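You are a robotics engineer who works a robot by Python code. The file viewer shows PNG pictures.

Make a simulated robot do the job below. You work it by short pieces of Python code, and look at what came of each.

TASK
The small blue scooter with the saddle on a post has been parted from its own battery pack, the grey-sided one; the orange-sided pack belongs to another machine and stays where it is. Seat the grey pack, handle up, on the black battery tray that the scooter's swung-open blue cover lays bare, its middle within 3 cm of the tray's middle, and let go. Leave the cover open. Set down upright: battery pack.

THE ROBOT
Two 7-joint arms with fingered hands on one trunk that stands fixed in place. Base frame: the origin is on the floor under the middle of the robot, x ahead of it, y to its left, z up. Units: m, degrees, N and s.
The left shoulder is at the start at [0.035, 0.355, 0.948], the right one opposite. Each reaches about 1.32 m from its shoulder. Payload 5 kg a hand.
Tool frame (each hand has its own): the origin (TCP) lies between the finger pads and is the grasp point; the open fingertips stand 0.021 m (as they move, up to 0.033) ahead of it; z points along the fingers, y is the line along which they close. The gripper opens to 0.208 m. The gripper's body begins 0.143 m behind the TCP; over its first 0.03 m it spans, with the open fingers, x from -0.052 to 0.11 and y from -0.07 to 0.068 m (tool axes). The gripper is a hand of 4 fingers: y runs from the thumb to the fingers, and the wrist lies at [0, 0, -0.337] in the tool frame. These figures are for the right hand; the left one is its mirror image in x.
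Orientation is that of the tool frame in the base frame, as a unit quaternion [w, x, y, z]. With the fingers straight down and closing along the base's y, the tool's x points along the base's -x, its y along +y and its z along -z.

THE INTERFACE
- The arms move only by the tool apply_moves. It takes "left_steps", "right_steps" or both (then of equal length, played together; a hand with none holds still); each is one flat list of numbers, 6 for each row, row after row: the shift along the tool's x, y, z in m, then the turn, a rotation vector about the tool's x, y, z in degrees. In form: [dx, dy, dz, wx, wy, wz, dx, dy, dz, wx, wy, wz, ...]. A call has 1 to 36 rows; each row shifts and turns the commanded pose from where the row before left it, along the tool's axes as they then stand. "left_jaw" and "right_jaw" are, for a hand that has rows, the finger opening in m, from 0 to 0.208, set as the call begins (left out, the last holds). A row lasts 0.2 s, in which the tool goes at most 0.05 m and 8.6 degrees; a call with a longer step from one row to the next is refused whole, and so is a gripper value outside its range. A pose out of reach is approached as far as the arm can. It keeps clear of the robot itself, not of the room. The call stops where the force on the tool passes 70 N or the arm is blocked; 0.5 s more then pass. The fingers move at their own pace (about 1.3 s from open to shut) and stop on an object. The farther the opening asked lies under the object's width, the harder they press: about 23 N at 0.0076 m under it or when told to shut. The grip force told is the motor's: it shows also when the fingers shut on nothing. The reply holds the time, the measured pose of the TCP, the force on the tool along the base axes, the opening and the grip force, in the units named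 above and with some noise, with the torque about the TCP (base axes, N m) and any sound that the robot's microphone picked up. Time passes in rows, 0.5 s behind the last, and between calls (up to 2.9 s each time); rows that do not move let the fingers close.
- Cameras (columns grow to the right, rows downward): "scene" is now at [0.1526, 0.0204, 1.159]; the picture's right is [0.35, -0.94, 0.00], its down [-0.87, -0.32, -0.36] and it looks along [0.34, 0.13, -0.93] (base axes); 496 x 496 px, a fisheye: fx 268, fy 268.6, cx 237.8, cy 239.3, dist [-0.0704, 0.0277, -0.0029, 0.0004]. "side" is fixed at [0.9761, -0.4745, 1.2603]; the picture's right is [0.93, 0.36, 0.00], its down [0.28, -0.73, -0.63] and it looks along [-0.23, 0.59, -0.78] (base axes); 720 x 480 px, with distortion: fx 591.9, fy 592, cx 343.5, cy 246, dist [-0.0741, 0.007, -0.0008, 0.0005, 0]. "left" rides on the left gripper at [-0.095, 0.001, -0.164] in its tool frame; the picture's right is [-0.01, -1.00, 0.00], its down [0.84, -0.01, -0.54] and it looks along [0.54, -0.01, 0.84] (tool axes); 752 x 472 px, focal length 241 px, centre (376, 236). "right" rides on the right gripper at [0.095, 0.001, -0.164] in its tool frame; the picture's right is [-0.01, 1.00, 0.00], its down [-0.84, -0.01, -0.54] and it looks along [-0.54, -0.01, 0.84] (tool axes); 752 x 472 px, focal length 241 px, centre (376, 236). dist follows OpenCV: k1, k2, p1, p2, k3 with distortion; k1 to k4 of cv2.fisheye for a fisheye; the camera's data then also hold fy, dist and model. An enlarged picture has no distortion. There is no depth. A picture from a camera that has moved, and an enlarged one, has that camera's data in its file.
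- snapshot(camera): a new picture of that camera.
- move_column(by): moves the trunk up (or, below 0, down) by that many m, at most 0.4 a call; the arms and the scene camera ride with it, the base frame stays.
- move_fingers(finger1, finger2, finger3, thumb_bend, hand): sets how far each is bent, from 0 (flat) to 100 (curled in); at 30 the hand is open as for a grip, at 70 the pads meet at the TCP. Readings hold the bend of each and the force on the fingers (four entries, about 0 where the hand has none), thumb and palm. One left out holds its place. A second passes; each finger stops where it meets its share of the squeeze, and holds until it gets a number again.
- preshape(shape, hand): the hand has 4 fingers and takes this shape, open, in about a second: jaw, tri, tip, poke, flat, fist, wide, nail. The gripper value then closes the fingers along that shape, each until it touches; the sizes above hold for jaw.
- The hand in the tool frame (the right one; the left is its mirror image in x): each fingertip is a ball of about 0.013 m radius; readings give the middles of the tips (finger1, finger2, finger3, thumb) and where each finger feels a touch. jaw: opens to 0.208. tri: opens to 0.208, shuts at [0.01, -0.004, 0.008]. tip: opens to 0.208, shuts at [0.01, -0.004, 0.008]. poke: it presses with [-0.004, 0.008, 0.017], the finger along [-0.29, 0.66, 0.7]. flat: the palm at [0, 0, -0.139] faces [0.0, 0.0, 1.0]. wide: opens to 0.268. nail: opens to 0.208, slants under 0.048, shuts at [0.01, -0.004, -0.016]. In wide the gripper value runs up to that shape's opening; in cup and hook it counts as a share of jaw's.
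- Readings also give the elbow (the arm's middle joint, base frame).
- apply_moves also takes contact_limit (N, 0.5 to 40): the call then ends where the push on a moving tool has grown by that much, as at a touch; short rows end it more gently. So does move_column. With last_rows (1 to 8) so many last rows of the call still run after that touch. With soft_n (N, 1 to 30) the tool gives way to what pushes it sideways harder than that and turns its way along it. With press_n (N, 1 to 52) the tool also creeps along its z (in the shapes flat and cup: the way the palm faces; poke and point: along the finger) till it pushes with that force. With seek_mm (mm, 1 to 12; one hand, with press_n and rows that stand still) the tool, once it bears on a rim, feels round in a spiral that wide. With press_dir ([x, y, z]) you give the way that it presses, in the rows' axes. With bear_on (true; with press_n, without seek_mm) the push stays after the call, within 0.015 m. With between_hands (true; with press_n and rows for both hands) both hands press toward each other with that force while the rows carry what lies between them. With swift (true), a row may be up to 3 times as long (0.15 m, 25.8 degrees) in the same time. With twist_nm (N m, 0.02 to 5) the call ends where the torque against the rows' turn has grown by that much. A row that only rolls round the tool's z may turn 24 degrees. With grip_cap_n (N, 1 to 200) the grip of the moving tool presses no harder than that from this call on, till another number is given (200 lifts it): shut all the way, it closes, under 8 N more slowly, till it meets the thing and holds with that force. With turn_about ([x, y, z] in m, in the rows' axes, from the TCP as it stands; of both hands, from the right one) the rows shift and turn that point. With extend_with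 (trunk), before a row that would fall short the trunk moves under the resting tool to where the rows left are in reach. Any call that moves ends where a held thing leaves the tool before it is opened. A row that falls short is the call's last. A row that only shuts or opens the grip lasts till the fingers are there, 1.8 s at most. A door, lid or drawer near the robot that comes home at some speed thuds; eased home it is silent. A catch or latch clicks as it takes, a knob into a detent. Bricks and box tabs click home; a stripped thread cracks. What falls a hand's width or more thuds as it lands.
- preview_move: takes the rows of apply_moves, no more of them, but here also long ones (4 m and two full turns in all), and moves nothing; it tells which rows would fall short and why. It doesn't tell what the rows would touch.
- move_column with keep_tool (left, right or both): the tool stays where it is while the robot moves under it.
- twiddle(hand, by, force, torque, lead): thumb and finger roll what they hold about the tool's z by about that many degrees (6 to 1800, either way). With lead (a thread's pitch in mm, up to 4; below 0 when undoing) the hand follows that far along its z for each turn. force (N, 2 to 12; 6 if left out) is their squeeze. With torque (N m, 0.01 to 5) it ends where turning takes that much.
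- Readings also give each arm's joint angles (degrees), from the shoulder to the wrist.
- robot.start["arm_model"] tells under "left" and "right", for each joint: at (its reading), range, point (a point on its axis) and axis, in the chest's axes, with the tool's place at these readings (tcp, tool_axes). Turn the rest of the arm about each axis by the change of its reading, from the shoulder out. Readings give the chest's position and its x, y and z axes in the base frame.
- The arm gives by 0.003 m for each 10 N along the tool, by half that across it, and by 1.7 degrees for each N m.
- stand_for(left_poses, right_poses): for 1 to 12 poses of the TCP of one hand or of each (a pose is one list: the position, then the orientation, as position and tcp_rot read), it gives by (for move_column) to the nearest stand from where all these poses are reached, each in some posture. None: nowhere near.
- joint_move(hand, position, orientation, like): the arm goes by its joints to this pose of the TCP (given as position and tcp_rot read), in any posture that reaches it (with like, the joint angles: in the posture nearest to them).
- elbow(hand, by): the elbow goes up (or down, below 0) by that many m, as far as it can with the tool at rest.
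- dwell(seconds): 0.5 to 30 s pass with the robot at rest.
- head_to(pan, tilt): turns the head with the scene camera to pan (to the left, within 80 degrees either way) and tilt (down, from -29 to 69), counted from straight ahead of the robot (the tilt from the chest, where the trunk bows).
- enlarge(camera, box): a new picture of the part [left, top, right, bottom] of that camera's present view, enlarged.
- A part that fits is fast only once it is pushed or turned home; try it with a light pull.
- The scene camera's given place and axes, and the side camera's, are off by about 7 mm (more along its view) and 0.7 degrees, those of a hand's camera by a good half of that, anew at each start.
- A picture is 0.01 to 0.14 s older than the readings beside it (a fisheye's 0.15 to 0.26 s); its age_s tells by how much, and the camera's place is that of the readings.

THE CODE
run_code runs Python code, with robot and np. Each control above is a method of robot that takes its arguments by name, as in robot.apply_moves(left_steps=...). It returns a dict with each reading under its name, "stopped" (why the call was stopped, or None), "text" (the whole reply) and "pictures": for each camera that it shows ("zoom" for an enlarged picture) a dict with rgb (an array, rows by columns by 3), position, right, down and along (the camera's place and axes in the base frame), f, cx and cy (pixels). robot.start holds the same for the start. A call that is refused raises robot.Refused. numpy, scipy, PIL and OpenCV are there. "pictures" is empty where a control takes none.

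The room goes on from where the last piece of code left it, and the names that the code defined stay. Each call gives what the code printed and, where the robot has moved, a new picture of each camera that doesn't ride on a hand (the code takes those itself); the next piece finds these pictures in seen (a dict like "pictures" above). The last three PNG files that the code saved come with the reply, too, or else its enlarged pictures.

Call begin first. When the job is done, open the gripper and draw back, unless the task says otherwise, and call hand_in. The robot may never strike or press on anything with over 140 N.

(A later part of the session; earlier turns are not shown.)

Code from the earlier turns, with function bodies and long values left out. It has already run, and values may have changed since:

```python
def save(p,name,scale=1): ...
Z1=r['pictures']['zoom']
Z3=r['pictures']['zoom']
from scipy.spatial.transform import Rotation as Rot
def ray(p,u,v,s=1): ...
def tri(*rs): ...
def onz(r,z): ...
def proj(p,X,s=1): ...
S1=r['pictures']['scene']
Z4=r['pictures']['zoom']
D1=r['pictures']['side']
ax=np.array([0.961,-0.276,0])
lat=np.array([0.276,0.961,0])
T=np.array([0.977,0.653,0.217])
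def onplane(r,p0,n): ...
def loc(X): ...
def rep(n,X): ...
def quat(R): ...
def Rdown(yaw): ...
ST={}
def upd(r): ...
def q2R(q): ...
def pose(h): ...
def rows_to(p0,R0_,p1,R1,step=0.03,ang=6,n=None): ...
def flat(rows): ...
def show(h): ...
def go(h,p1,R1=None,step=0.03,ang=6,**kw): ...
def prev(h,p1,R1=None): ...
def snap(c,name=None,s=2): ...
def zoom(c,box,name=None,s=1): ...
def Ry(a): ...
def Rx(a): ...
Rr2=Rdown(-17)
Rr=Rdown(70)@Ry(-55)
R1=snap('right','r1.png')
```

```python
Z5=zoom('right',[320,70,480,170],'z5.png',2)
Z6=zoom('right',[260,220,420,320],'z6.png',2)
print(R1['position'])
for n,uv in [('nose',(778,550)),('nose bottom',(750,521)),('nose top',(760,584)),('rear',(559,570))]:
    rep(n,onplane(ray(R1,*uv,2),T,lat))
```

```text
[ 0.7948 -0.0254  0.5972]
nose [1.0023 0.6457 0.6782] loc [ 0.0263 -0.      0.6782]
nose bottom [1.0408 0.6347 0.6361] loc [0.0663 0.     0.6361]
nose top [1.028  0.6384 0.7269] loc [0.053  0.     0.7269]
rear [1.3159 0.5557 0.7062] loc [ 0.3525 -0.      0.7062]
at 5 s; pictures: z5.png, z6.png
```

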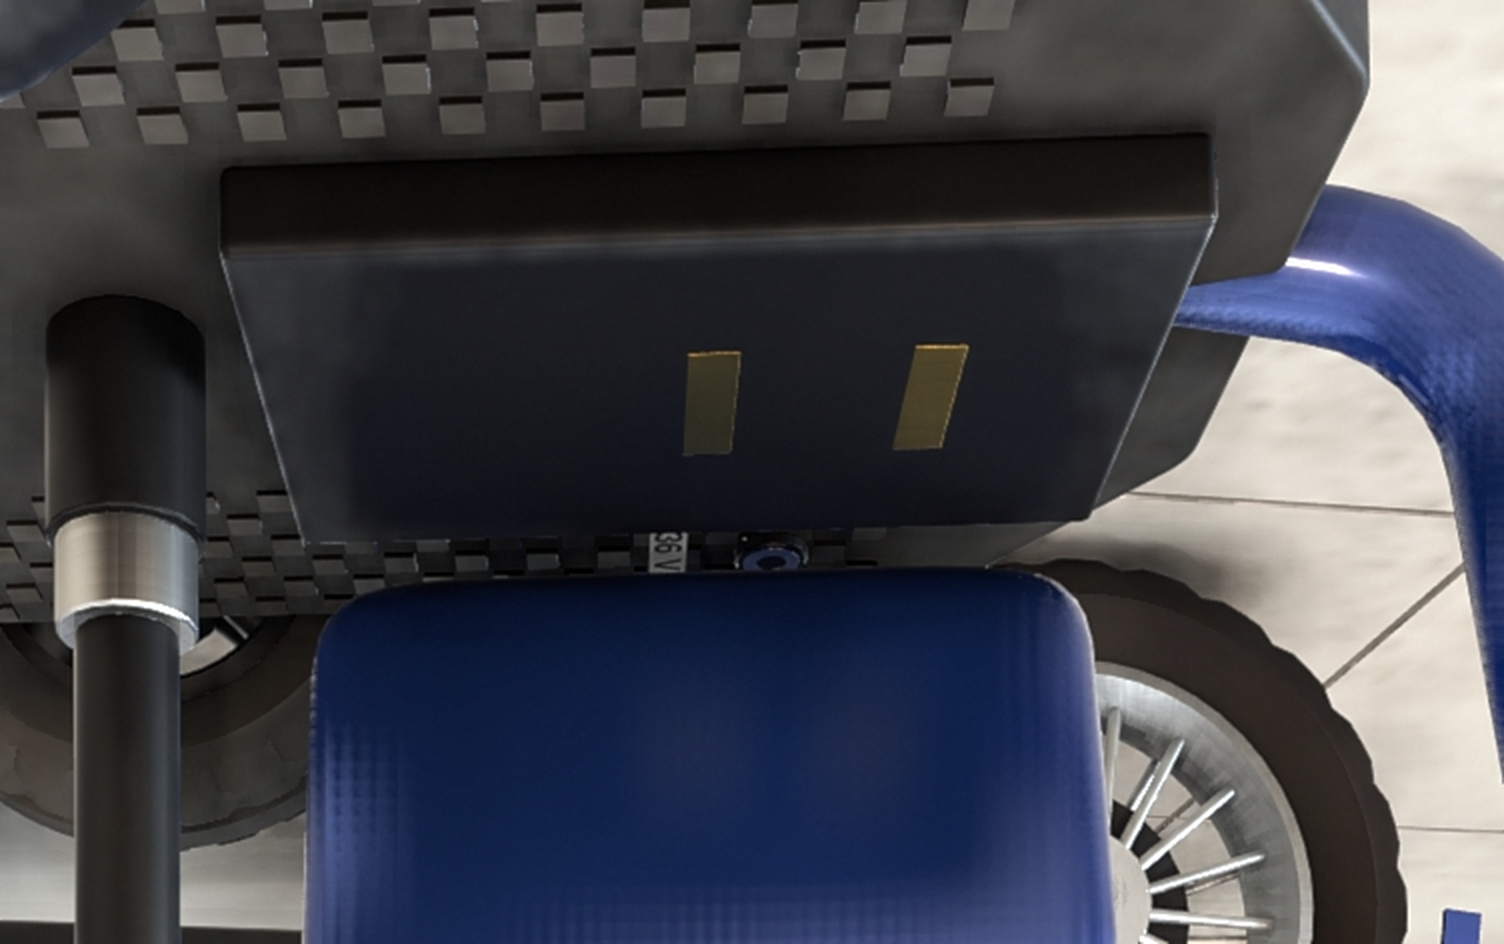

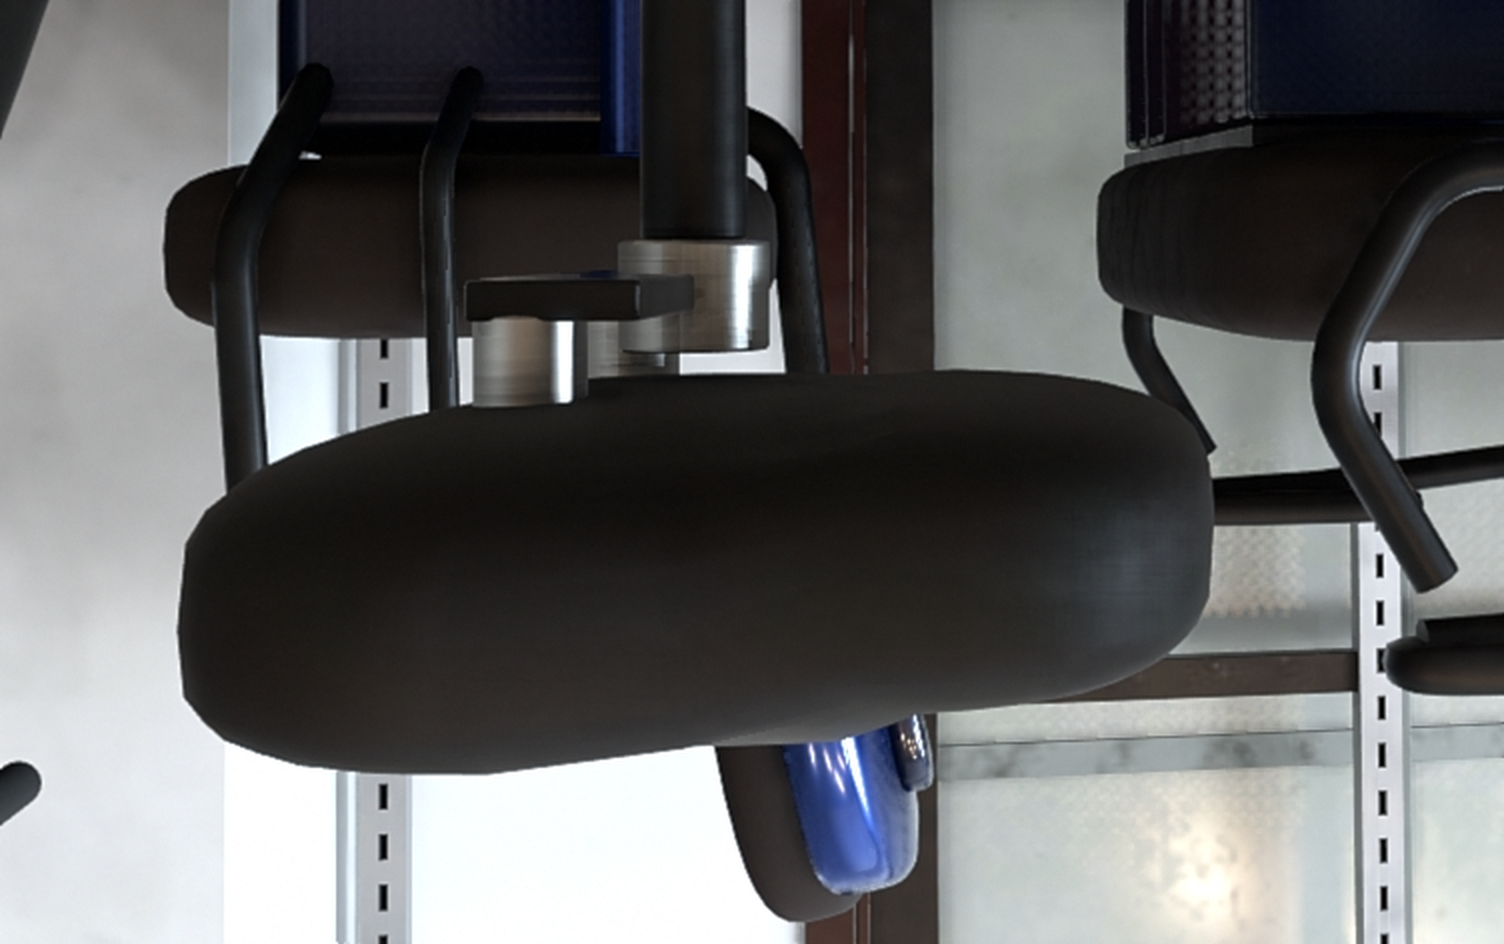

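```python
cs=[]
for a,b,c in [((63,226),(1216,217),(580,738)),((460,420),(223,255),(728,660)),((579,262),(305,543),(662,598)),((196,87),(1090,519),(521,662))]:
    X,e=tri(ray(Z3,*a),ray(Z5,*b,2),ray(Z4,*c,2)); cs.append(X); print(X,e)
cs=np.array(cs); print(cs.mean(0)); d=cs[1]+cs[2]-cs[0]-cs[3]; print(np.degrees(np.arctan2(d[1],d[0])),np.linalg.norm(d)/2, np.linalg.norm(cs[2]+cs[3]-cs[0]-cs[1])/2)
print('seat outline')
for uv in [(1092,80),(1100,112),(1140,140),(1195,158),(1225,185),(1260,207),(1310,208),(1355,188),(1385,120),(1437,40)]:
    print(loc(onz(ray(D1,*uv,2),0.66)),loc(onz(ray(D1,*uv,2),0.69)))
for uv in [(625,350),(632,385),(670,412),(720,435),(770,434),(800,420),(870,413),(884,385)]:
    print('Z4',loc(onz(ray(Z4,*uv,2),0.66)),loc(onz(ray(Z4,*uv,2),0.69)))
for z in (0.7,0.75,0.8,0.85):
    print(z,[loc(onz(ray(Z4,*uv,2),z)) for uv in [(283,462),(222,350),(0,535)]])
for z in (0.7,0.75,0.8,0.85):
    print(z,[onz(ray(S1,*uv,2),z) for uv in [(300,562),(275,480),(163,580),(165,505)]])
```

```text
[0.8238 0.6214 0.208 ] [0.005  0.0107 0.0093]
[1.0901 0.545  0.203 ] [0.0078 0.0111 0.0064]
[1.1413 0.7081 0.2012] [0.0093 0.0113 0.0061]
[0.8745 0.7861 0.2055] [0.007  0.0112 0.0088]
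[0.9824 0.6652 0.2044]
-16.150086892400484 0.277549195050618 0.1716709617528743
seat outline
[ 0.0214 -0.0737  0.66  ] [ 0.0358 -0.1242  0.69  ]
[ 0.0493 -0.1187  0.66  ] [ 0.0624 -0.1669  0.69  ]
[ 0.0957 -0.1372  0.66  ] [ 0.1065 -0.1845  0.69  ]
[ 0.1449 -0.1321  0.66  ] [ 0.1532 -0.1797  0.69  ]
[ 0.18   -0.1533  0.66  ] [ 0.1865 -0.1998  0.69  ]
[ 0.2146 -0.1641  0.66  ] [ 0.2194 -0.2101  0.69  ]
[ 0.2493 -0.1382  0.66  ] [ 0.2523 -0.1855  0.69  ]
[ 0.2721 -0.0849  0.66  ] [ 0.274  -0.1348  0.69  ]
[0.2641 0.0393 0.66  ] [ 0.2664 -0.0168  0.69  ]
[0.2673 0.2235 0.66  ] [0.2694 0.1581 0.69  ]
Z4 [0.1069 0.1665 0.66  ] [0.0687 0.1156 0.69  ]
Z4 [0.0466 0.068  0.66  ] [0.0116 0.0224 0.69  ]
Z4 [ 0.0421 -0.022   0.66  ] [ 0.0073 -0.0629  0.69  ]
Z4 [ 0.0571 -0.1034  0.66  ] [ 0.0215 -0.1399  0.69  ]
Z4 [ 0.1112 -0.1369  0.66  ] [ 0.0728 -0.1716  0.69  ]
Z4 [ 0.1691 -0.1332  0.66  ] [ 0.1276 -0.1681  0.69  ]
Z4 [ 0.2597 -0.1719  0.66  ] [ 0.2133 -0.2048  0.69  ]
Z4 [ 0.3404 -0.1301  0.66  ] [ 0.2898 -0.1651  0.69  ]
0.7 [array([-0.4327,  0.076 ,  0.7   ]), array([-0.4182,  0.4182,  0.7   ]), array([-0.7001,  0.0986,  0.7   ])]
0.75 [array([-0.4496, -0.0067,  0.75  ]), array([-0.4365,  0.3027,  0.75  ]), array([-0.6914,  0.0137,  0.75  ])]
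0.8 [array([-0.4665, -0.0894,  0.8   ]), array([-0.4548,  0.1873,  0.8   ]), array([-0.6828, -0.0711,  0.8   ])]
0.85 [array([-0.4834, -0.172 ,  0.85  ]), array([-0.4731,  0.0719,  0.85  ]), array([-0.6741, -0.1559,  0.85  ])]
0.7 [array([0.5565, 0.8001, 0.7   ]), array([0.7125, 1.1555, 0.7   ]), array([0.3221, 0.9441, 0.7   ]), array([0.4409, 1.2598, 0.7   ])]
0.75 [array([0.5199, 0.7296, 0.75  ]), array([0.6609, 1.051 , 0.75  ]), array([0.3079, 0.8598, 0.75  ]), array([0.4153, 1.1453, 0.75  ])]
0.8 [array([0.4832, 0.6592, 0.8   ]), array([0.6093, 0.9465, 0.8   ]), array([0.2937, 0.7756, 0.8   ]), array([0.3897, 1.0309, 0.8   ])]
0.85 [array([0.4466, 0.5887, 0.85  ]), array([0.5578, 0.8421, 0.85  ]), array([0.2794, 0.6914, 0.85  ]), array([0.3641, 0.9165, 0.85  ])]
at 5 s; pictures: none, as the robot has not moved
```

```python
upd(robot.head_to(pan=70,tilt=25))
S2=snap('scene','s2.png')
Rr=Rdown(120)@Ry(-80)
prev('right',[0.72,0.15,0.70],Rr)
go('right',[0.72,0.15,0.70],Rr)
R2=snap('right','r2.png')
Z7=zoom('scene',[120,140,400,420],'z7.png',2)
```

```text
every row is in reach
right fingertips at the last pose, as now bent (base frame): [[0.619, 0.094, 0.668], [0.613, 0.103, 0.726], [0.814, 0.218, 0.726], [0.821, 0.209, 0.669]]
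right stop: None p [0.7204 0.1488 0.6982] z [-0.4929  0.8525 -0.1738] x [ 0.0922 -0.1474 -0.9848] F [-0.4, -0.5, -0.4] Tq [0.02, 0.03, -0.02] w 0.2079 0.1 
   q [62.1, 5.6, -46.7, 56.4, -58.8, 87.9, 9.8] elb [0.4827, -0.383, 0.7043] chest [0.0152, -0.0001, 0.9491]
at 9 s; pictures: scene, side, s2.png, r2.png, z7.png
```

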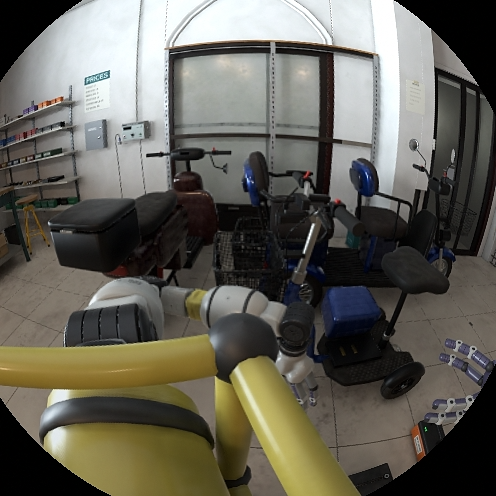

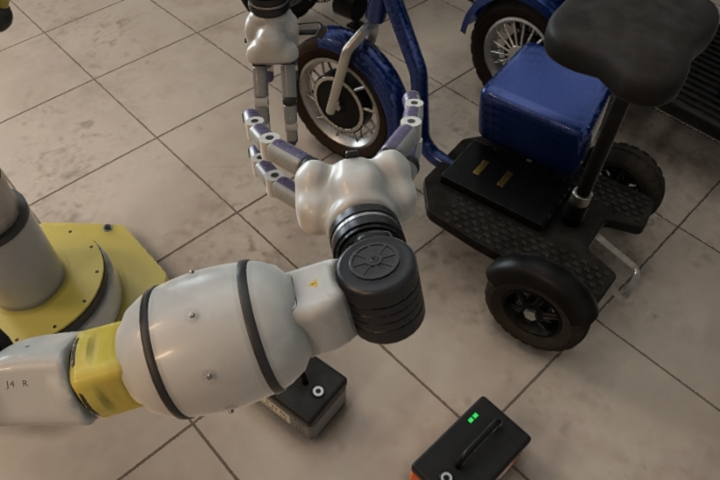

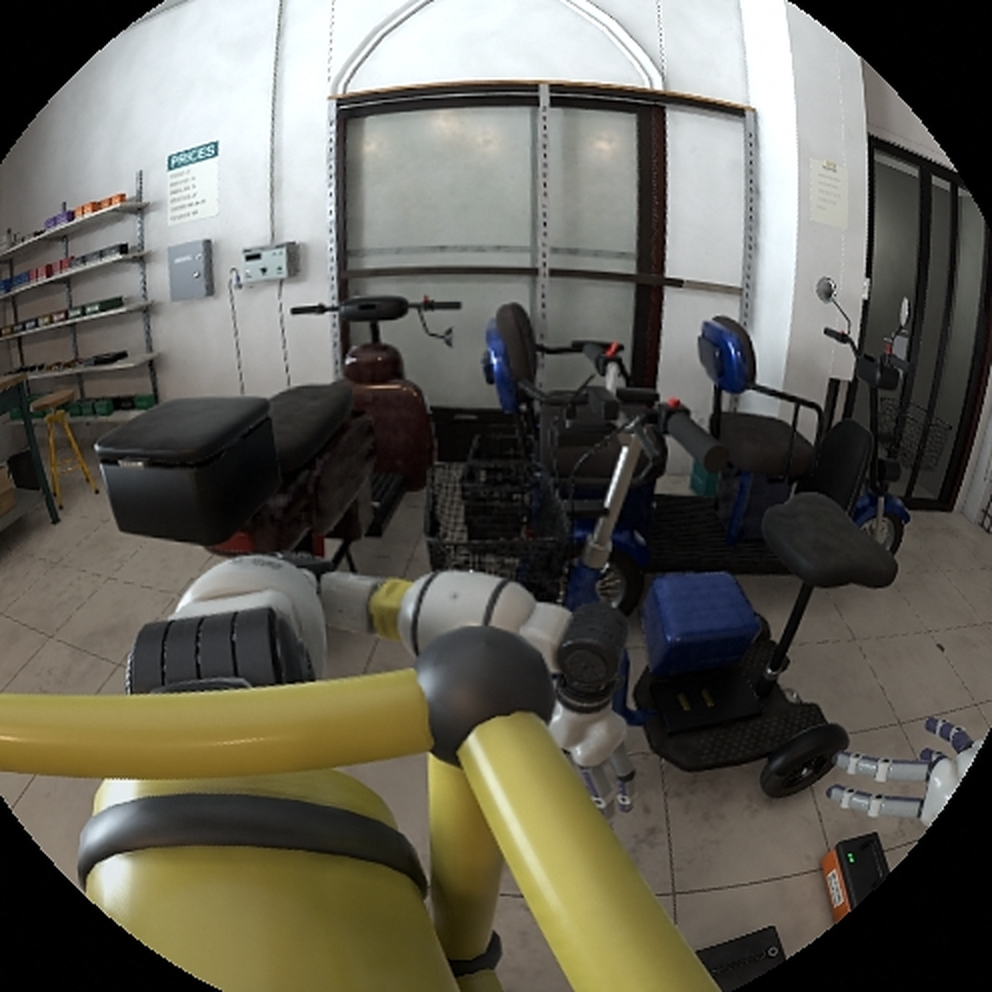

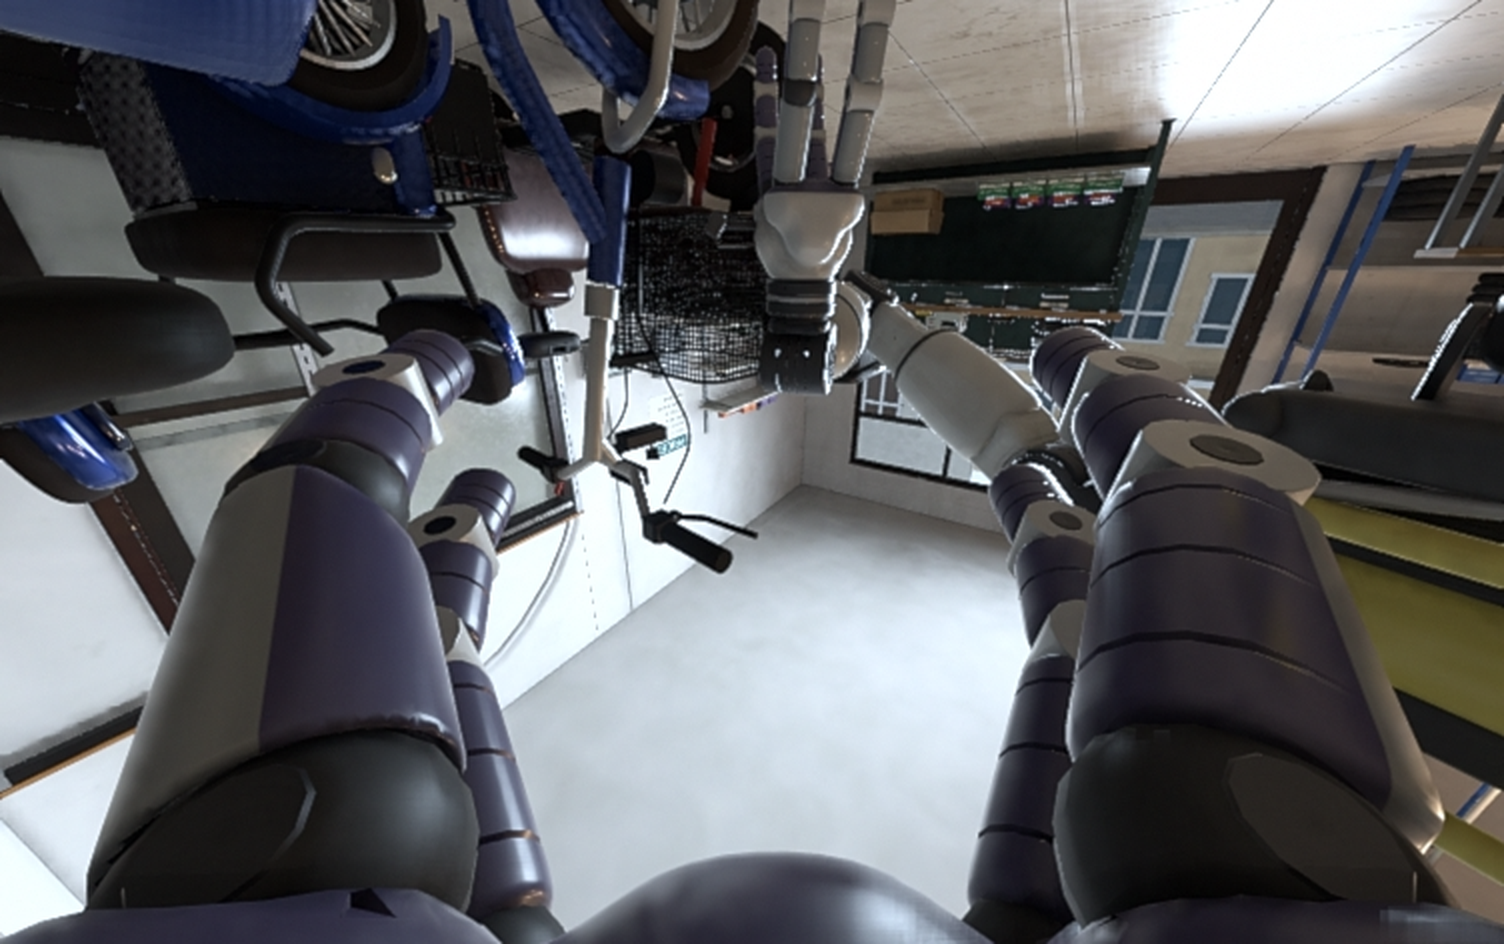

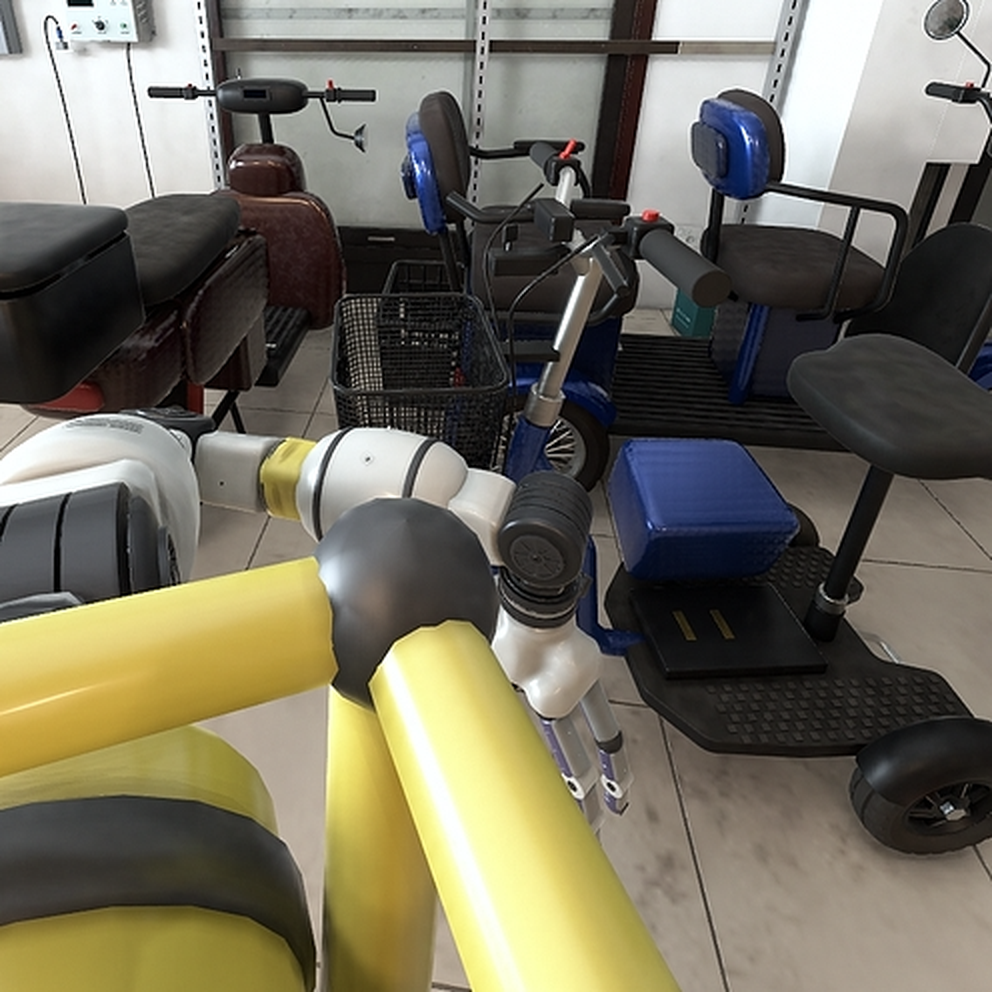

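```python
T=np.array([0.982,0.665,0.205]); ax=np.array([np.cos(np.radians(-16.15)),np.sin(np.radians(-16.15)),0]); lat=np.array([-ax[1],ax[0],0])
for n,a,b in [('grip end',(710,288),(722,562)),('lever end',(622,292),(757,536)),('collar',(545,400),(600,305)),('basket rear near',(505,383),(700,381)),('basket rear far',(468,296),(620,362)),('red button',(650,215),(655,540))]:
    X,e=tri(ray(Z7,*a,2),ray(R2,*b,2)); rep(n,X); print('   ',e)
for z in (0.78,0.8,0.82):
    print([onz(ray(Z7,*uv,2),z) for uv in [(505,385),(335,388),(335,298),(468,296)]])
AM=robot.start['arm_model']
def fk(h,q,cp,cR):
    m=AM[h]; R=np.eye(3); t=np.zeros(3); pts=[]
    for i in range(7):
        a=np.array(m['axis'][i]); a=a/np.linalg.norm(a); p=np.array(m['point'][i])
        pts.append(R@p+t)
        Ri=Rot.from_rotvec(a*np.radians(q[i]-m['at'][i])).as_matrix()
        t=t+R@(p-Ri@p); R=R@Ri
    tcp=R@np.array(m['tcp'])+t; Rt=R@np.array(m['tool_axes']).T
    return cp+cR@tcp,cR@Rt,np.array([cp+cR@p for p in pts])
def chest(): return np.array(ST['chest position']),np.array(ST['chest axes']).T
for h in ('left','right'):
    p,R,pts=fk(h,ST[h+'_joint angles'],*chest()); print(p,pose(h)[0]); print(R-pose(h)[1]); print(pts)
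```

```text
grip end [0.5744 0.4968 0.9967] loc [-0.3447 -0.2749  0.9967]
    [0.0049 0.0049]
lever end [0.5037 0.5252 0.9914] loc [-0.4205 -0.2673  0.9914]
    [0.005 0.005]
collar [0.6277 0.7957 0.6843] loc [-0.3766  0.027   0.6843]
    [0.0086 0.0086]
basket rear near [0.5031 0.705  0.7957] loc [-0.4711 -0.0948  0.7957]
    [0.0038 0.0038]
basket rear far [0.5672 0.9504 0.8001] loc [-0.4778  0.1588  0.8001]
    [0.01 0.01]
red button [0.6214 0.6371 1.0198] loc [-0.3386 -0.1271  1.0198]
    [0.005 0.005]
[array([0.5195, 0.7278, 0.78  ]), array([0.3089, 0.7963, 0.78  ]), array([0.3867, 1.0776, 0.78  ]), array([0.6032, 1.0081, 0.78  ])]
[array([0.502 , 0.6991, 0.8   ]), array([0.3009, 0.7646, 0.8   ]), array([0.3752, 1.0331, 0.8   ]), array([0.5819, 0.9668, 0.8   ])]
[array([0.4844, 0.6704, 0.82  ]), array([0.2929, 0.7328, 0.82  ]), array([0.3636, 0.9887, 0.82  ]), array([0.5606, 0.9254, 0.82  ])]
[0.4397 0.5122 0.4109] [0.4387 0.5128 0.4107]
[[ 0.0011 -0.0025 -0.0018]
 [-0.0026 -0.0011 -0.001 ]
 [ 0.0021 -0.0003  0.0001]]
[[0.0352 0.2685 0.9479]
 [0.0352 0.3552 0.9479]
 [0.0359 0.4922 0.8799]
 [0.0735 0.8072 0.7126]
 [0.2067 0.7278 0.7116]
 [0.4397 0.5118 0.748 ]
 [0.4398 0.5118 0.693 ]]
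[0.7203 0.1498 0.698 ] [0.7204 0.1488 0.6982]
[[ 0.0024 -0.0003  0.0011]
 [ 0.0013  0.0006  0.0006]
 [ 0.0001 -0.0029 -0.    ]]
[[ 0.0351 -0.2687  0.9479]
 [ 0.0351 -0.3554  0.9479]
 [ 0.165  -0.3703  0.8686]
 [ 0.4836 -0.3783  0.704 ]
 [ 0.6244 -0.3135  0.7022]
 [ 0.8861 -0.1378  0.7566]
 [ 0.8591 -0.0909  0.747 ]]
at 9 s; pictures: none, as the robot has not moved
```

```python
def L2B(a,b,z): return np.array([T[0],T[1],0])+a*ax+b*lat+np.array([0,0,z])
def seg(a,b,n=15): return np.linspace(a,b,n)
OB={}
OB['basket']=np.array([L2B(a,-0.10,z) for a in np.linspace(-0.69,-0.47,12) for z in np.linspace(0.58,0.80,12)]+[L2B(a,b,z) for a in (-0.69,-0.47) for b in np.linspace(-0.1,0.16,10) for z in np.linspace(0.58,0.80,12)])
OB['bar']=np.vstack([seg(L2B(-0.345,-0.285,0.98),L2B(-0.34,0,0.97)),seg(L2B(-0.425,-0.275,0.98),L2B(-0.38,-0.12,0.99))])
OB['stem']=np.vstack([seg(L2B(-0.34,-0.02,0.97),L2B(-0.40,-0.03,0.55)),seg(L2B(-0.37,-0.025,0.62),L2B(-0.24,-0.025,0.36)),seg(L2B(-0.24,-0.025,0.36),L2B(-0.21,-0.025,0.17))])
OB['fwheel']=np.array([L2B(-0.50+r*np.cos(t),-0.06,0.2+r*np.sin(t)) for r in (0.1,0.23) for t in np.linspace(0,2*np.pi,30)])
so=[(0.02,0),(0.025,-0.04),(0.04,-0.08),(0.06,-0.115),(0.10,-0.14),(0.15,-0.145),(0.2,-0.17),(0.26,-0.175)]
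OB['seat']=np.array([L2B(a,b,z) for (a0,b0),(a1,b1) in zip(so[:-1],so[1:]) for a,b in np.linspace((a0,b0),(a1,b1),4) for z in (0.645,0.68,0.715)])
OB['cover']=np.array([L2B(a,0.10-(z-0.23)*0.27,z) for a in np.linspace(-0.14,0.13,12) for z in np.linspace(0.23,0.40,8)])
OB['post']=seg(L2B(0.16,0,0.2),L2B(0.16,0,0.64))
def spheres(pts,p,R):
    S=[]
    for t in np.linspace(0,1,8): S.append((*(pts[1]+t*(pts[3]-pts[1])),0.10 if t<0.6 else 0.075))
    S.append((*((pts[3]+pts[4])/2),0.065))
    for t in np.linspace(0,1,7): S.append((*(pts[4]+t*(pts[5]-pts[4])),0.088 if 0.1<t<0.6 else (0.06 if t<0.95 else 0.075)))
    for zz,r in ((-0.28,0.055),(-0.22,0.065),(-0.17,0.08)): S.append((*(p+R[:,2]*zz),r))
    return np.array(S)
def clear(q=None,ch=None,h='left'):
    p,R,pts=fk(h,q if q is not None else ST[h+'_joint angles'],*(ch or chest()))
    S=spheres(pts,p,R)
    return {k:round(float((np.linalg.norm(S[:,None,:3]-v[None],axis=2)-S[:,3:]).min()),3) for k,v in OB.items()}
print(clear())
Rr=Rdown(40)@Ry(-50)
prev('right',[0.72,-0.32,0.75],Rr)
go('right',[0.72,-0.32,0.75],Rr)
for p in ([0.42,0.48,0.41],[0.40,0.42,0.42],[0.39,0.35,0.44]):
    go('left',p,step=0.02); c=clear(); print(c)
    if min(c.values())<0.0: break
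```

```text
{'basket': -0.005, 'bar': 0.164, 'stem': 0.201, 'fwheel': 0.202, 'seat': 0.486, 'cover': 0.441, 'post': 0.624}
every row is in reach
right fingertips at the last pose, as now bent (base frame): [[0.636, -0.238, 0.724], [0.664, -0.214, 0.769], [0.814, -0.394, 0.769], [0.785, -0.418, 0.725]]
right stop: None p [ 0.7209 -0.3168  0.7527] z [ 0.5895  0.4906 -0.6417] x [-0.4934 -0.4102 -0.767 ] F [1.4, -0.1, -1.5] Tq [0.01, -0.02, 0.02] w 0.2079 0.2 
   q [53.6, 67.7, -41.0, 127.2, -106.1, 58.5, 104.3] elb [0.2207, -0.8197, 0.832] chest [0.0153, -0.0, 0.9495]
left stop: None p [0.4204 0.4794 0.4117] z [ 0.0031  0.0047 -1.    ] x [-0.9183 -0.3958 -0.0047] F [-0.4, -0.9, -0.4] Tq [-0.01, 0.01, -0.01] w 0.2079 0.2 
   q [4.9, 61.6, -18.5, 134.4, -121.9, 98.6, -19.6] elb [0.0772, 0.7979, 0.6967] chest [0.0151, -0.0001, 0.9496]
{'basket': 0.017, 'bar': 0.174, 'stem': 0.24, 'fwheel': 0.235, 'seat': 0.511, 'cover': 0.474, 'post': 0.65}
left stop: None p [0.4012 0.4193 0.4191] z [ 0.0031  0.0047 -1.    ] x [-0.9183 -0.3958 -0.0047] F [-0.1, -0.5, 0.2] Tq [-0.05, 0.01, -0.01] w 0.2079 0.2 
   q [12.4, 58.7, -28.3, 138.7, -123.7, 102.4, -11.2] elb [0.1106, 0.7812, 0.6785] chest [0.0151, 0.0001, 0.9491]
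{'basket': 0.047, 'bar': 0.19, 'stem': 0.272, 'fwheel': 0.264, 'seat': 0.541, 'cover': 0.523, 'post': 0.683}
left stop: None p [0.3898 0.3502 0.4405] z [ 0.0046  0.0071 -1.    ] x [-0.9168 -0.3994 -0.0071] F [-0.9, -0.8, -1.1] Tq [0.0, -0.01, -0.02] w 0.2079 0.0 
   q [27.8, 55.8, -45.3, 141.9, -122.1, 104.8, 1.3] elb [0.1887, 0.7636, 0.6801] chest [0.0152, 0.0001, 0.9493]
{'basket': 0.024, 'bar': 0.209, 'stem': 0.268, 'fwheel': 0.262, 'seat': 0.569, 'cover': 0.58, 'post': 0.716}
at 16 s; pictures: scene, side
```

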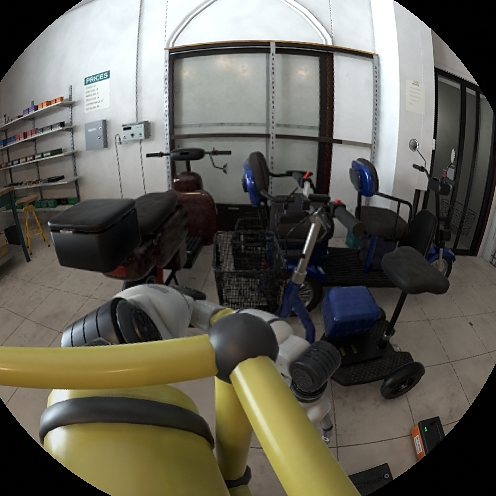

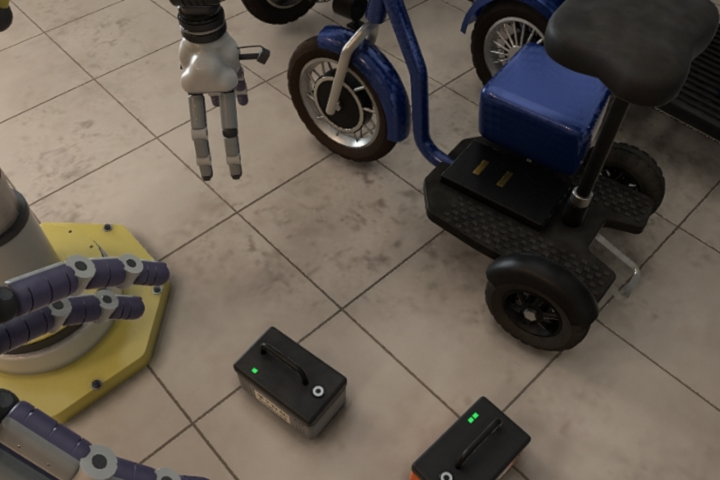

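```python
upd(robot.elbow(hand='left',by=-0.05)); show('left'); print(clear())
go('left',[0.39,0.34,0.37],step=0.02); print(clear())
upd(robot.elbow(hand='left',by=-0.08)); show('left'); print(clear())
```

```text
left stop: None p [0.3903 0.3503 0.4408] z [-0.0011 -0.0043 -1.    ] x [-0.9168 -0.3994  0.0028] F [0.1, -0.2, -0.9] Tq [0.05, -0.02, 0.04] w 0.2079 0.0 
   q [20.6, 51.3, -36.1, 141.7, -124.1, 109.9, -2.9] elb [0.1656, 0.7399, 0.6363] chest [0.0153, -0.0002, 0.9489]
{'basket': 0.051, 'bar': 0.209, 'stem': 0.281, 'fwheel': 0.243, 'seat': 0.567, 'cover': 0.578, 'post': 0.713}
left stop: None p [0.3891 0.3398 0.3695] z [-0.0024  0.0016 -1.    ] x [-0.9176 -0.3976  0.0016] F [-0.1, -0.3, -0.2] Tq [0.1, 0.02, 0.0] w 0.2079 0.1 
   q [21.9, 53.3, -47.3, 137.0, -130.4, 100.5, -2.4] elb [0.1615, 0.7474, 0.6482] chest [0.0152, -0.0002, 0.9487]
{'basket': 0.048, 'bar': 0.264, 'stem': 0.279, 'fwheel': 0.25, 'seat': 0.573, 'cover': 0.565, 'post': 0.717}
left stop: None p [0.3896 0.3396 0.3701] z [ 0.0004 -0.002  -1.    ] x [-0.9176 -0.3976  0.0004] F [0.4, -0.3, 0.4] Tq [0.05, -0.03, -0.01] w 0.2079 0.0 
   q [10.0, 44.5, -32.4, 137.1, -136.5, 109.2, -11.5] elb [0.1097, 0.6955, 0.576] chest [0.0152, -0.0001, 0.9487]
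{'basket': 0.109, 'bar': 0.269, 'stem': 0.315, 'fwheel': 0.246, 'seat': 0.574, 'cover': 0.564, 'post': 0.717}
at 19 s; pictures: scene, side
```

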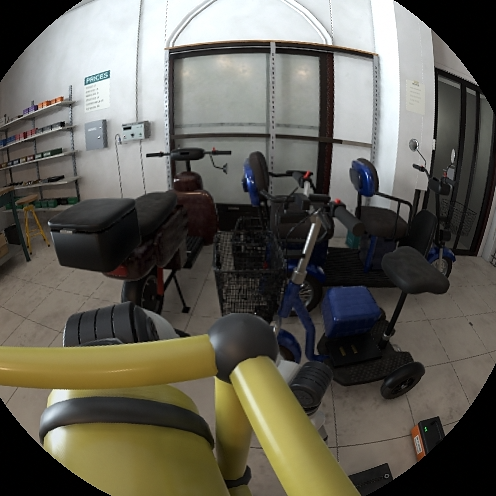

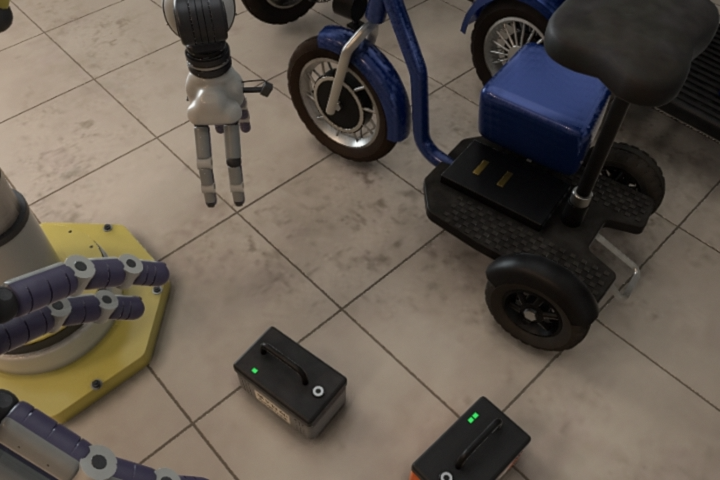

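```python
for p,yaw in (([0.41,0.28,0.36],40),([0.44,0.21,0.35],60),([0.48,0.14,0.35],80),([0.53,0.08,0.35],100)):
    go('left',p,Rdown(yaw),step=0.02); c=clear(); print(c)
    if min(c.values())<0.05 or ST['stopped']: break
```

```text
left stop: None p [0.4105 0.2801 0.3592] z [ 0.0048  0.0103 -0.9999] x [-0.7645 -0.6445 -0.0103] F [-0.1, -0.3, -0.7] Tq [0.01, 0.03, 0.02] w 0.2079 0.0 
   q [21.6, 41.6, -46.9, 133.4, -136.7, 108.4, 13.7] elb [0.1849, 0.6741, 0.5801] chest [0.0151, -0.0, 0.9496]
{'basket': 0.064, 'bar': 0.295, 'stem': 0.298, 'fwheel': 0.205, 'seat': 0.579, 'cover': 0.568, 'post': 0.724}
left stop: None p [0.438  0.21   0.3488] z [-0.0087 -0.005  -0.9999] x [-0.4976 -0.8674  0.0087] F [0.9, -1.0, 0.3] Tq [-0.01, 0.02, -0.03] w 0.2079 0.1 
   q [33.0, 37.0, -58.8, 127.3, -133.6, 105.3, 40.8] elb [0.2614, 0.6363, 0.5878] chest [0.015, 0.0001, 0.9493]
{'basket': 0.053, 'bar': 0.3, 'stem': 0.273, 'fwheel': 0.185, 'seat': 0.556, 'cover': 0.541, 'post': 0.704}
left stop: None p [0.4808 0.1412 0.3528] z [-0.0041  0.0018 -1.    ] x [-0.176  -0.9844 -0.001 ] F [0.4, -0.1, 0.5] Tq [-0.02, 0.03, 0.01] w 0.2079 0.0 
   q [45.0, 30.8, -69.6, 119.5, -129.3, 102.0, 66.6] elb [0.3454, 0.585, 0.6158] chest [0.0151, -0.0001, 0.9495]
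{'basket': 0.078, 'bar': 0.262, 'stem': 0.222, 'fwheel': 0.199, 'seat': 0.516, 'cover': 0.509, 'post': 0.662}
left stop: None p [0.5279 0.078  0.3487] z [ 0.0002 -0.0028 -1.    ] x [ 0.176  -0.9844  0.0028] F [-0.3, -0.3, 0.0] Tq [0.03, -0.11, -0.04] w 0.2079 0.1 
   q [47.6, 22.7, -69.5, 110.0, -129.9, 102.1, 85.2] elb [0.381, 0.5231, 0.6098] chest [0.0151, -0.0001, 0.9491]
{'basket': 0.132, 'bar': 0.255, 'stem': 0.238, 'fwheel': 0.232, 'seat': 0.497, 'cover': 0.501, 'post': 0.646}
at 24 s; pictures: scene, side
```

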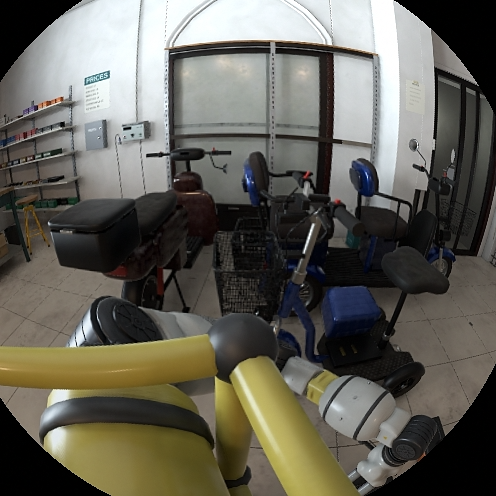

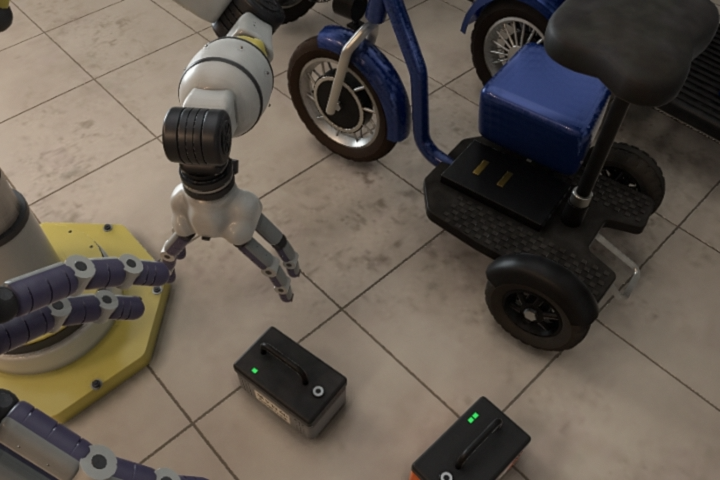

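```python
LV=[]
def lsnap(name):
    upd(robot.dwell(seconds=0.5)); p=snap('left',name); p['pose']=pose('left'); LV.append(p); return p
go('left',[0.60,-0.06,0.33],Rdown(100),step=0.02); print(clear())
L1=lsnap('l1.png')
go('left',[0.60,0.045,0.31],Rdown(163),step=0.02); print(clear())
L2=lsnap('l2.png')
upd(robot.head_to(pan=15,tilt=45))
```

```text
left stop: None p [ 0.6011 -0.0605  0.3335] z [ 0.0002 -0.0028 -1.    ] x [ 0.1733 -0.9849  0.0028] F [0.1, 0.1, 0.2] Tq [0.01, -0.04, 0.0] w 0.2079 0.0 
   q [52.7, 6.3, -71.7, 88.3, -131.5, 98.6, 81.9] elb [0.4288, 0.3781, 0.6226] chest [0.0151, -0.0, 0.9491]
{'basket': 0.257, 'bar': 0.256, 'stem': 0.332, 'fwheel': 0.345, 'seat': 0.512, 'cover': 0.543, 'post': 0.664}
left stop: None p [0.6018 0.0461 0.3082] z [ 0.004  -0.0006 -1.    ] x [ 0.9579 -0.2871  0.004 ] F [-0.3, 0.9, 0.2] Tq [-0.04, 0.0, -0.01] w 0.2079 0.2 
   q [45.4, 15.5, -64.7, 96.0, -135.7, 100.3, 138.5] elb [0.3805, 0.4579, 0.5875] chest [0.0151, -0.0001, 0.9494]
{'basket': 0.19, 'bar': 0.271, 'stem': 0.283, 'fwheel': 0.27, 'seat': 0.491, 'cover': 0.521, 'post': 0.641}
at 32 s; pictures: scene, side, l1.png, l2.png
```

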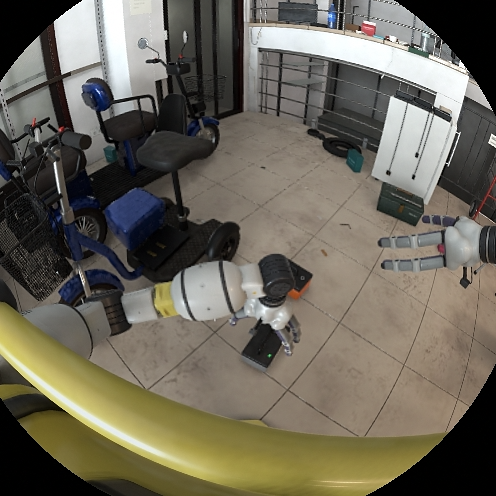

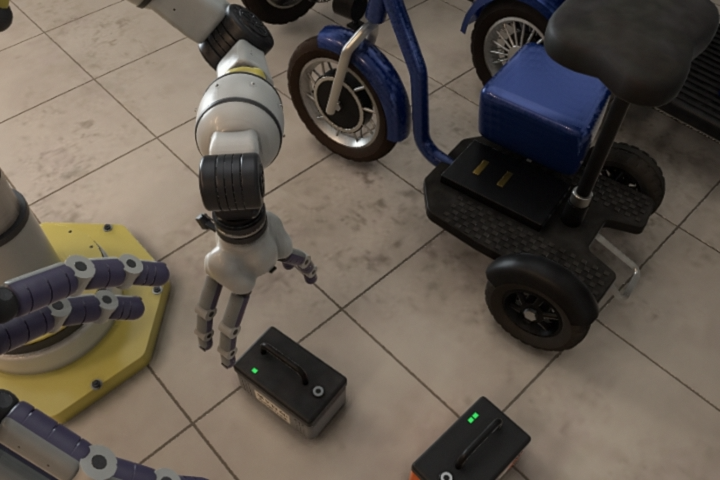

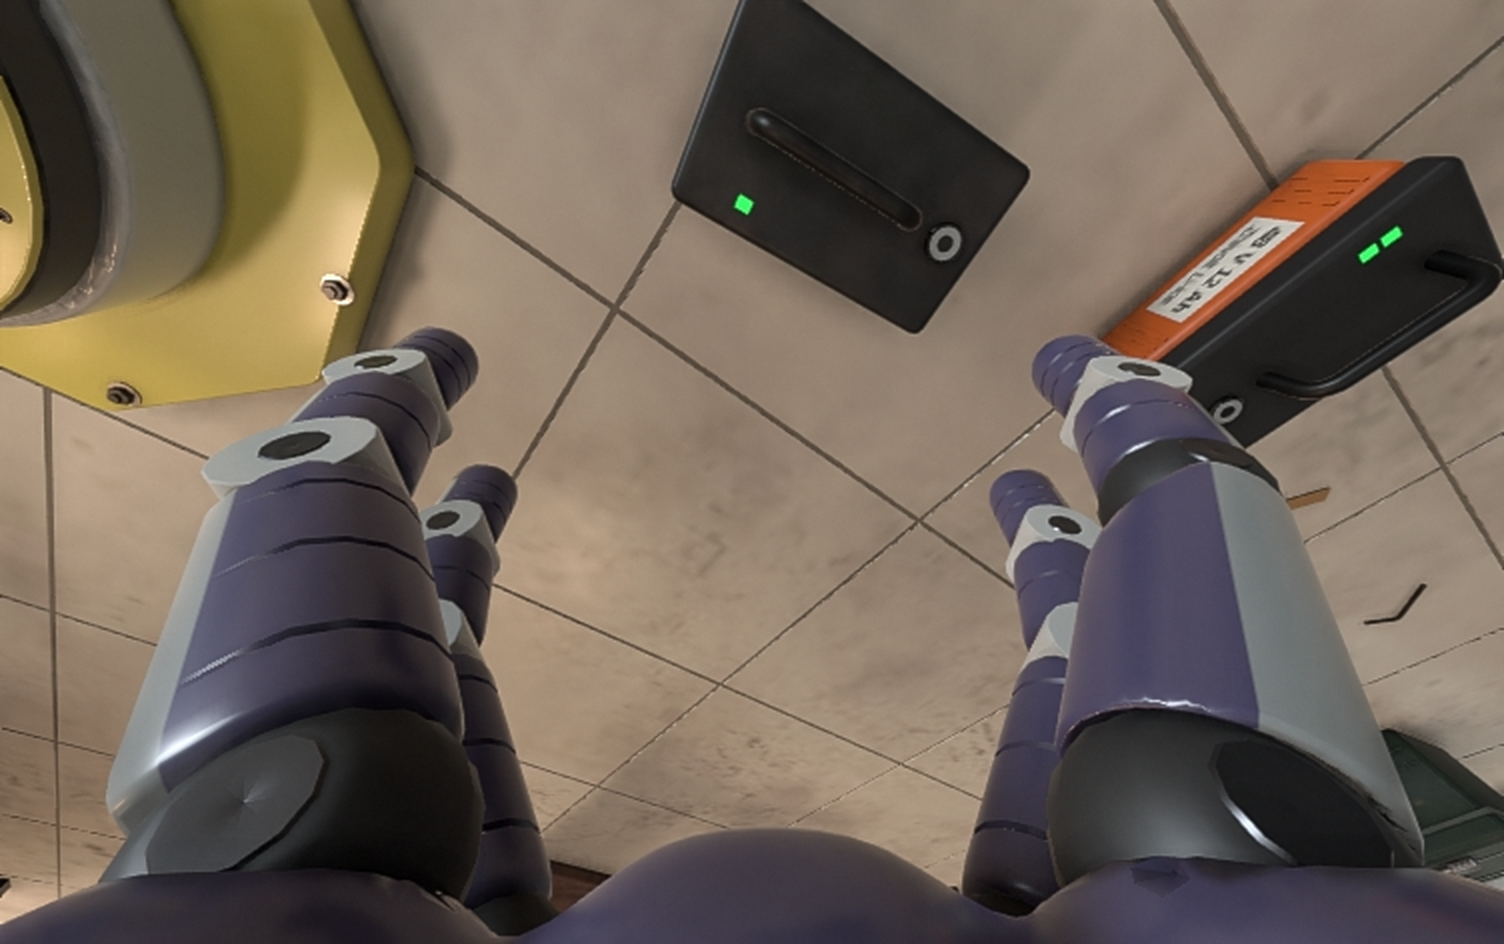

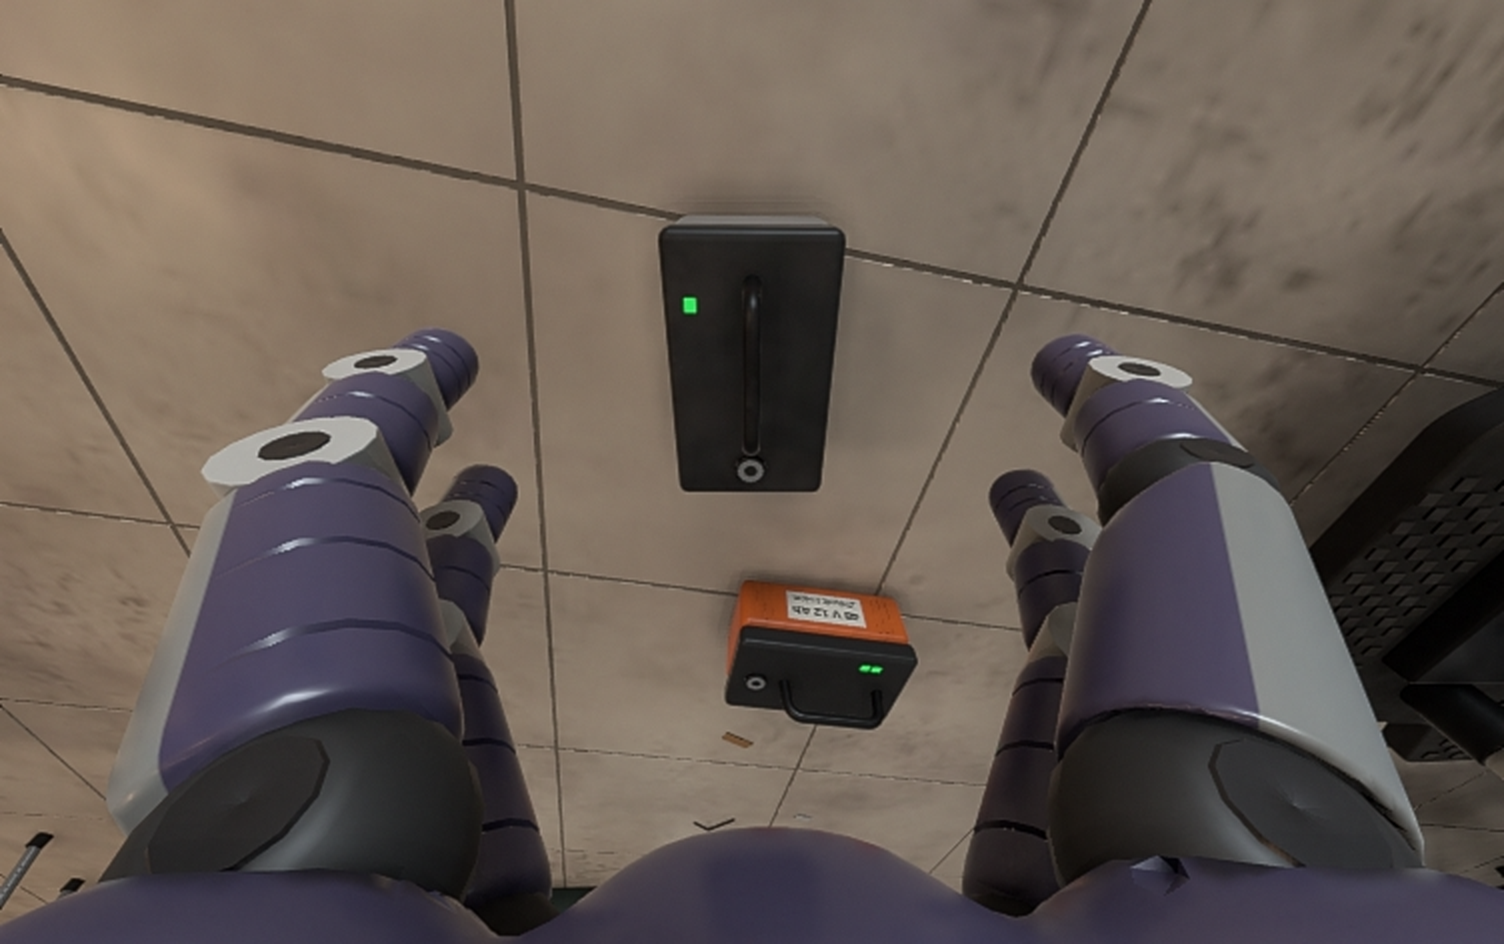

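```python
from scipy.optimize import least_squares
floor={'L0':[(718,395),(1071,123),(505,558),(195,342),(697,689)],'L1':[(615,310),(917,522),(720,684),(1441,467)],'L2':[(521,184),(1018,288),(545,570),(1423,370),(175,526)],
'R0':[(474,207),(981,258),(548,579),(707,684)],'D1':[(385,848),(685,618),(189,158),(391,66),(1352,455),(890,171)],'S1':[(545,850),(790,889)],'R1':[(1357,137),(380,213)]}
for k,v in floor.items():
    print(k,[onz(ray(globals()[k],*uv,2),0)[:2] for uv in v])
```

```text
L0 [array([0.2797, 0.4893]), array([0.6822, 0.284 ]), array([-0.1187,  0.6942]), array([0.0852, 1.0901]), array([-0.3187,  0.2925])]
L1 [array([ 0.4716, -0.1181]), array([ 0.8706, -0.3213]), array([ 0.6686, -0.7192]), array([ 1.4725, -0.1228])]
L2 [array([ 0.4701, -0.1162]), array([0.6742, 0.2844]), array([ 0.8697, -0.3184]), array([0.876 , 0.6859]), array([ 0.6728, -0.7188])]
R0 [array([ 0.864 , -0.3331]), array([0.6721, 0.277 ]), array([ 1.466 , -0.1391]), array([1.6627, 0.257 ])]
D1 [array([ 0.4785, -0.1167]), array([0.6809, 0.2879]), array([-0.5184,  0.8871]), array([-0.3235,  1.2821]), array([1.4799, 0.8861]), array([0.6839, 1.293 ])]
S1 [array([0.6955, 0.2885]), array([ 0.8835, -0.3261])]
R1 [array([0.0904, 1.0844]), array([1.8569, 0.6336])]
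at 32 s; pictures: none, as the robot has not moved
```

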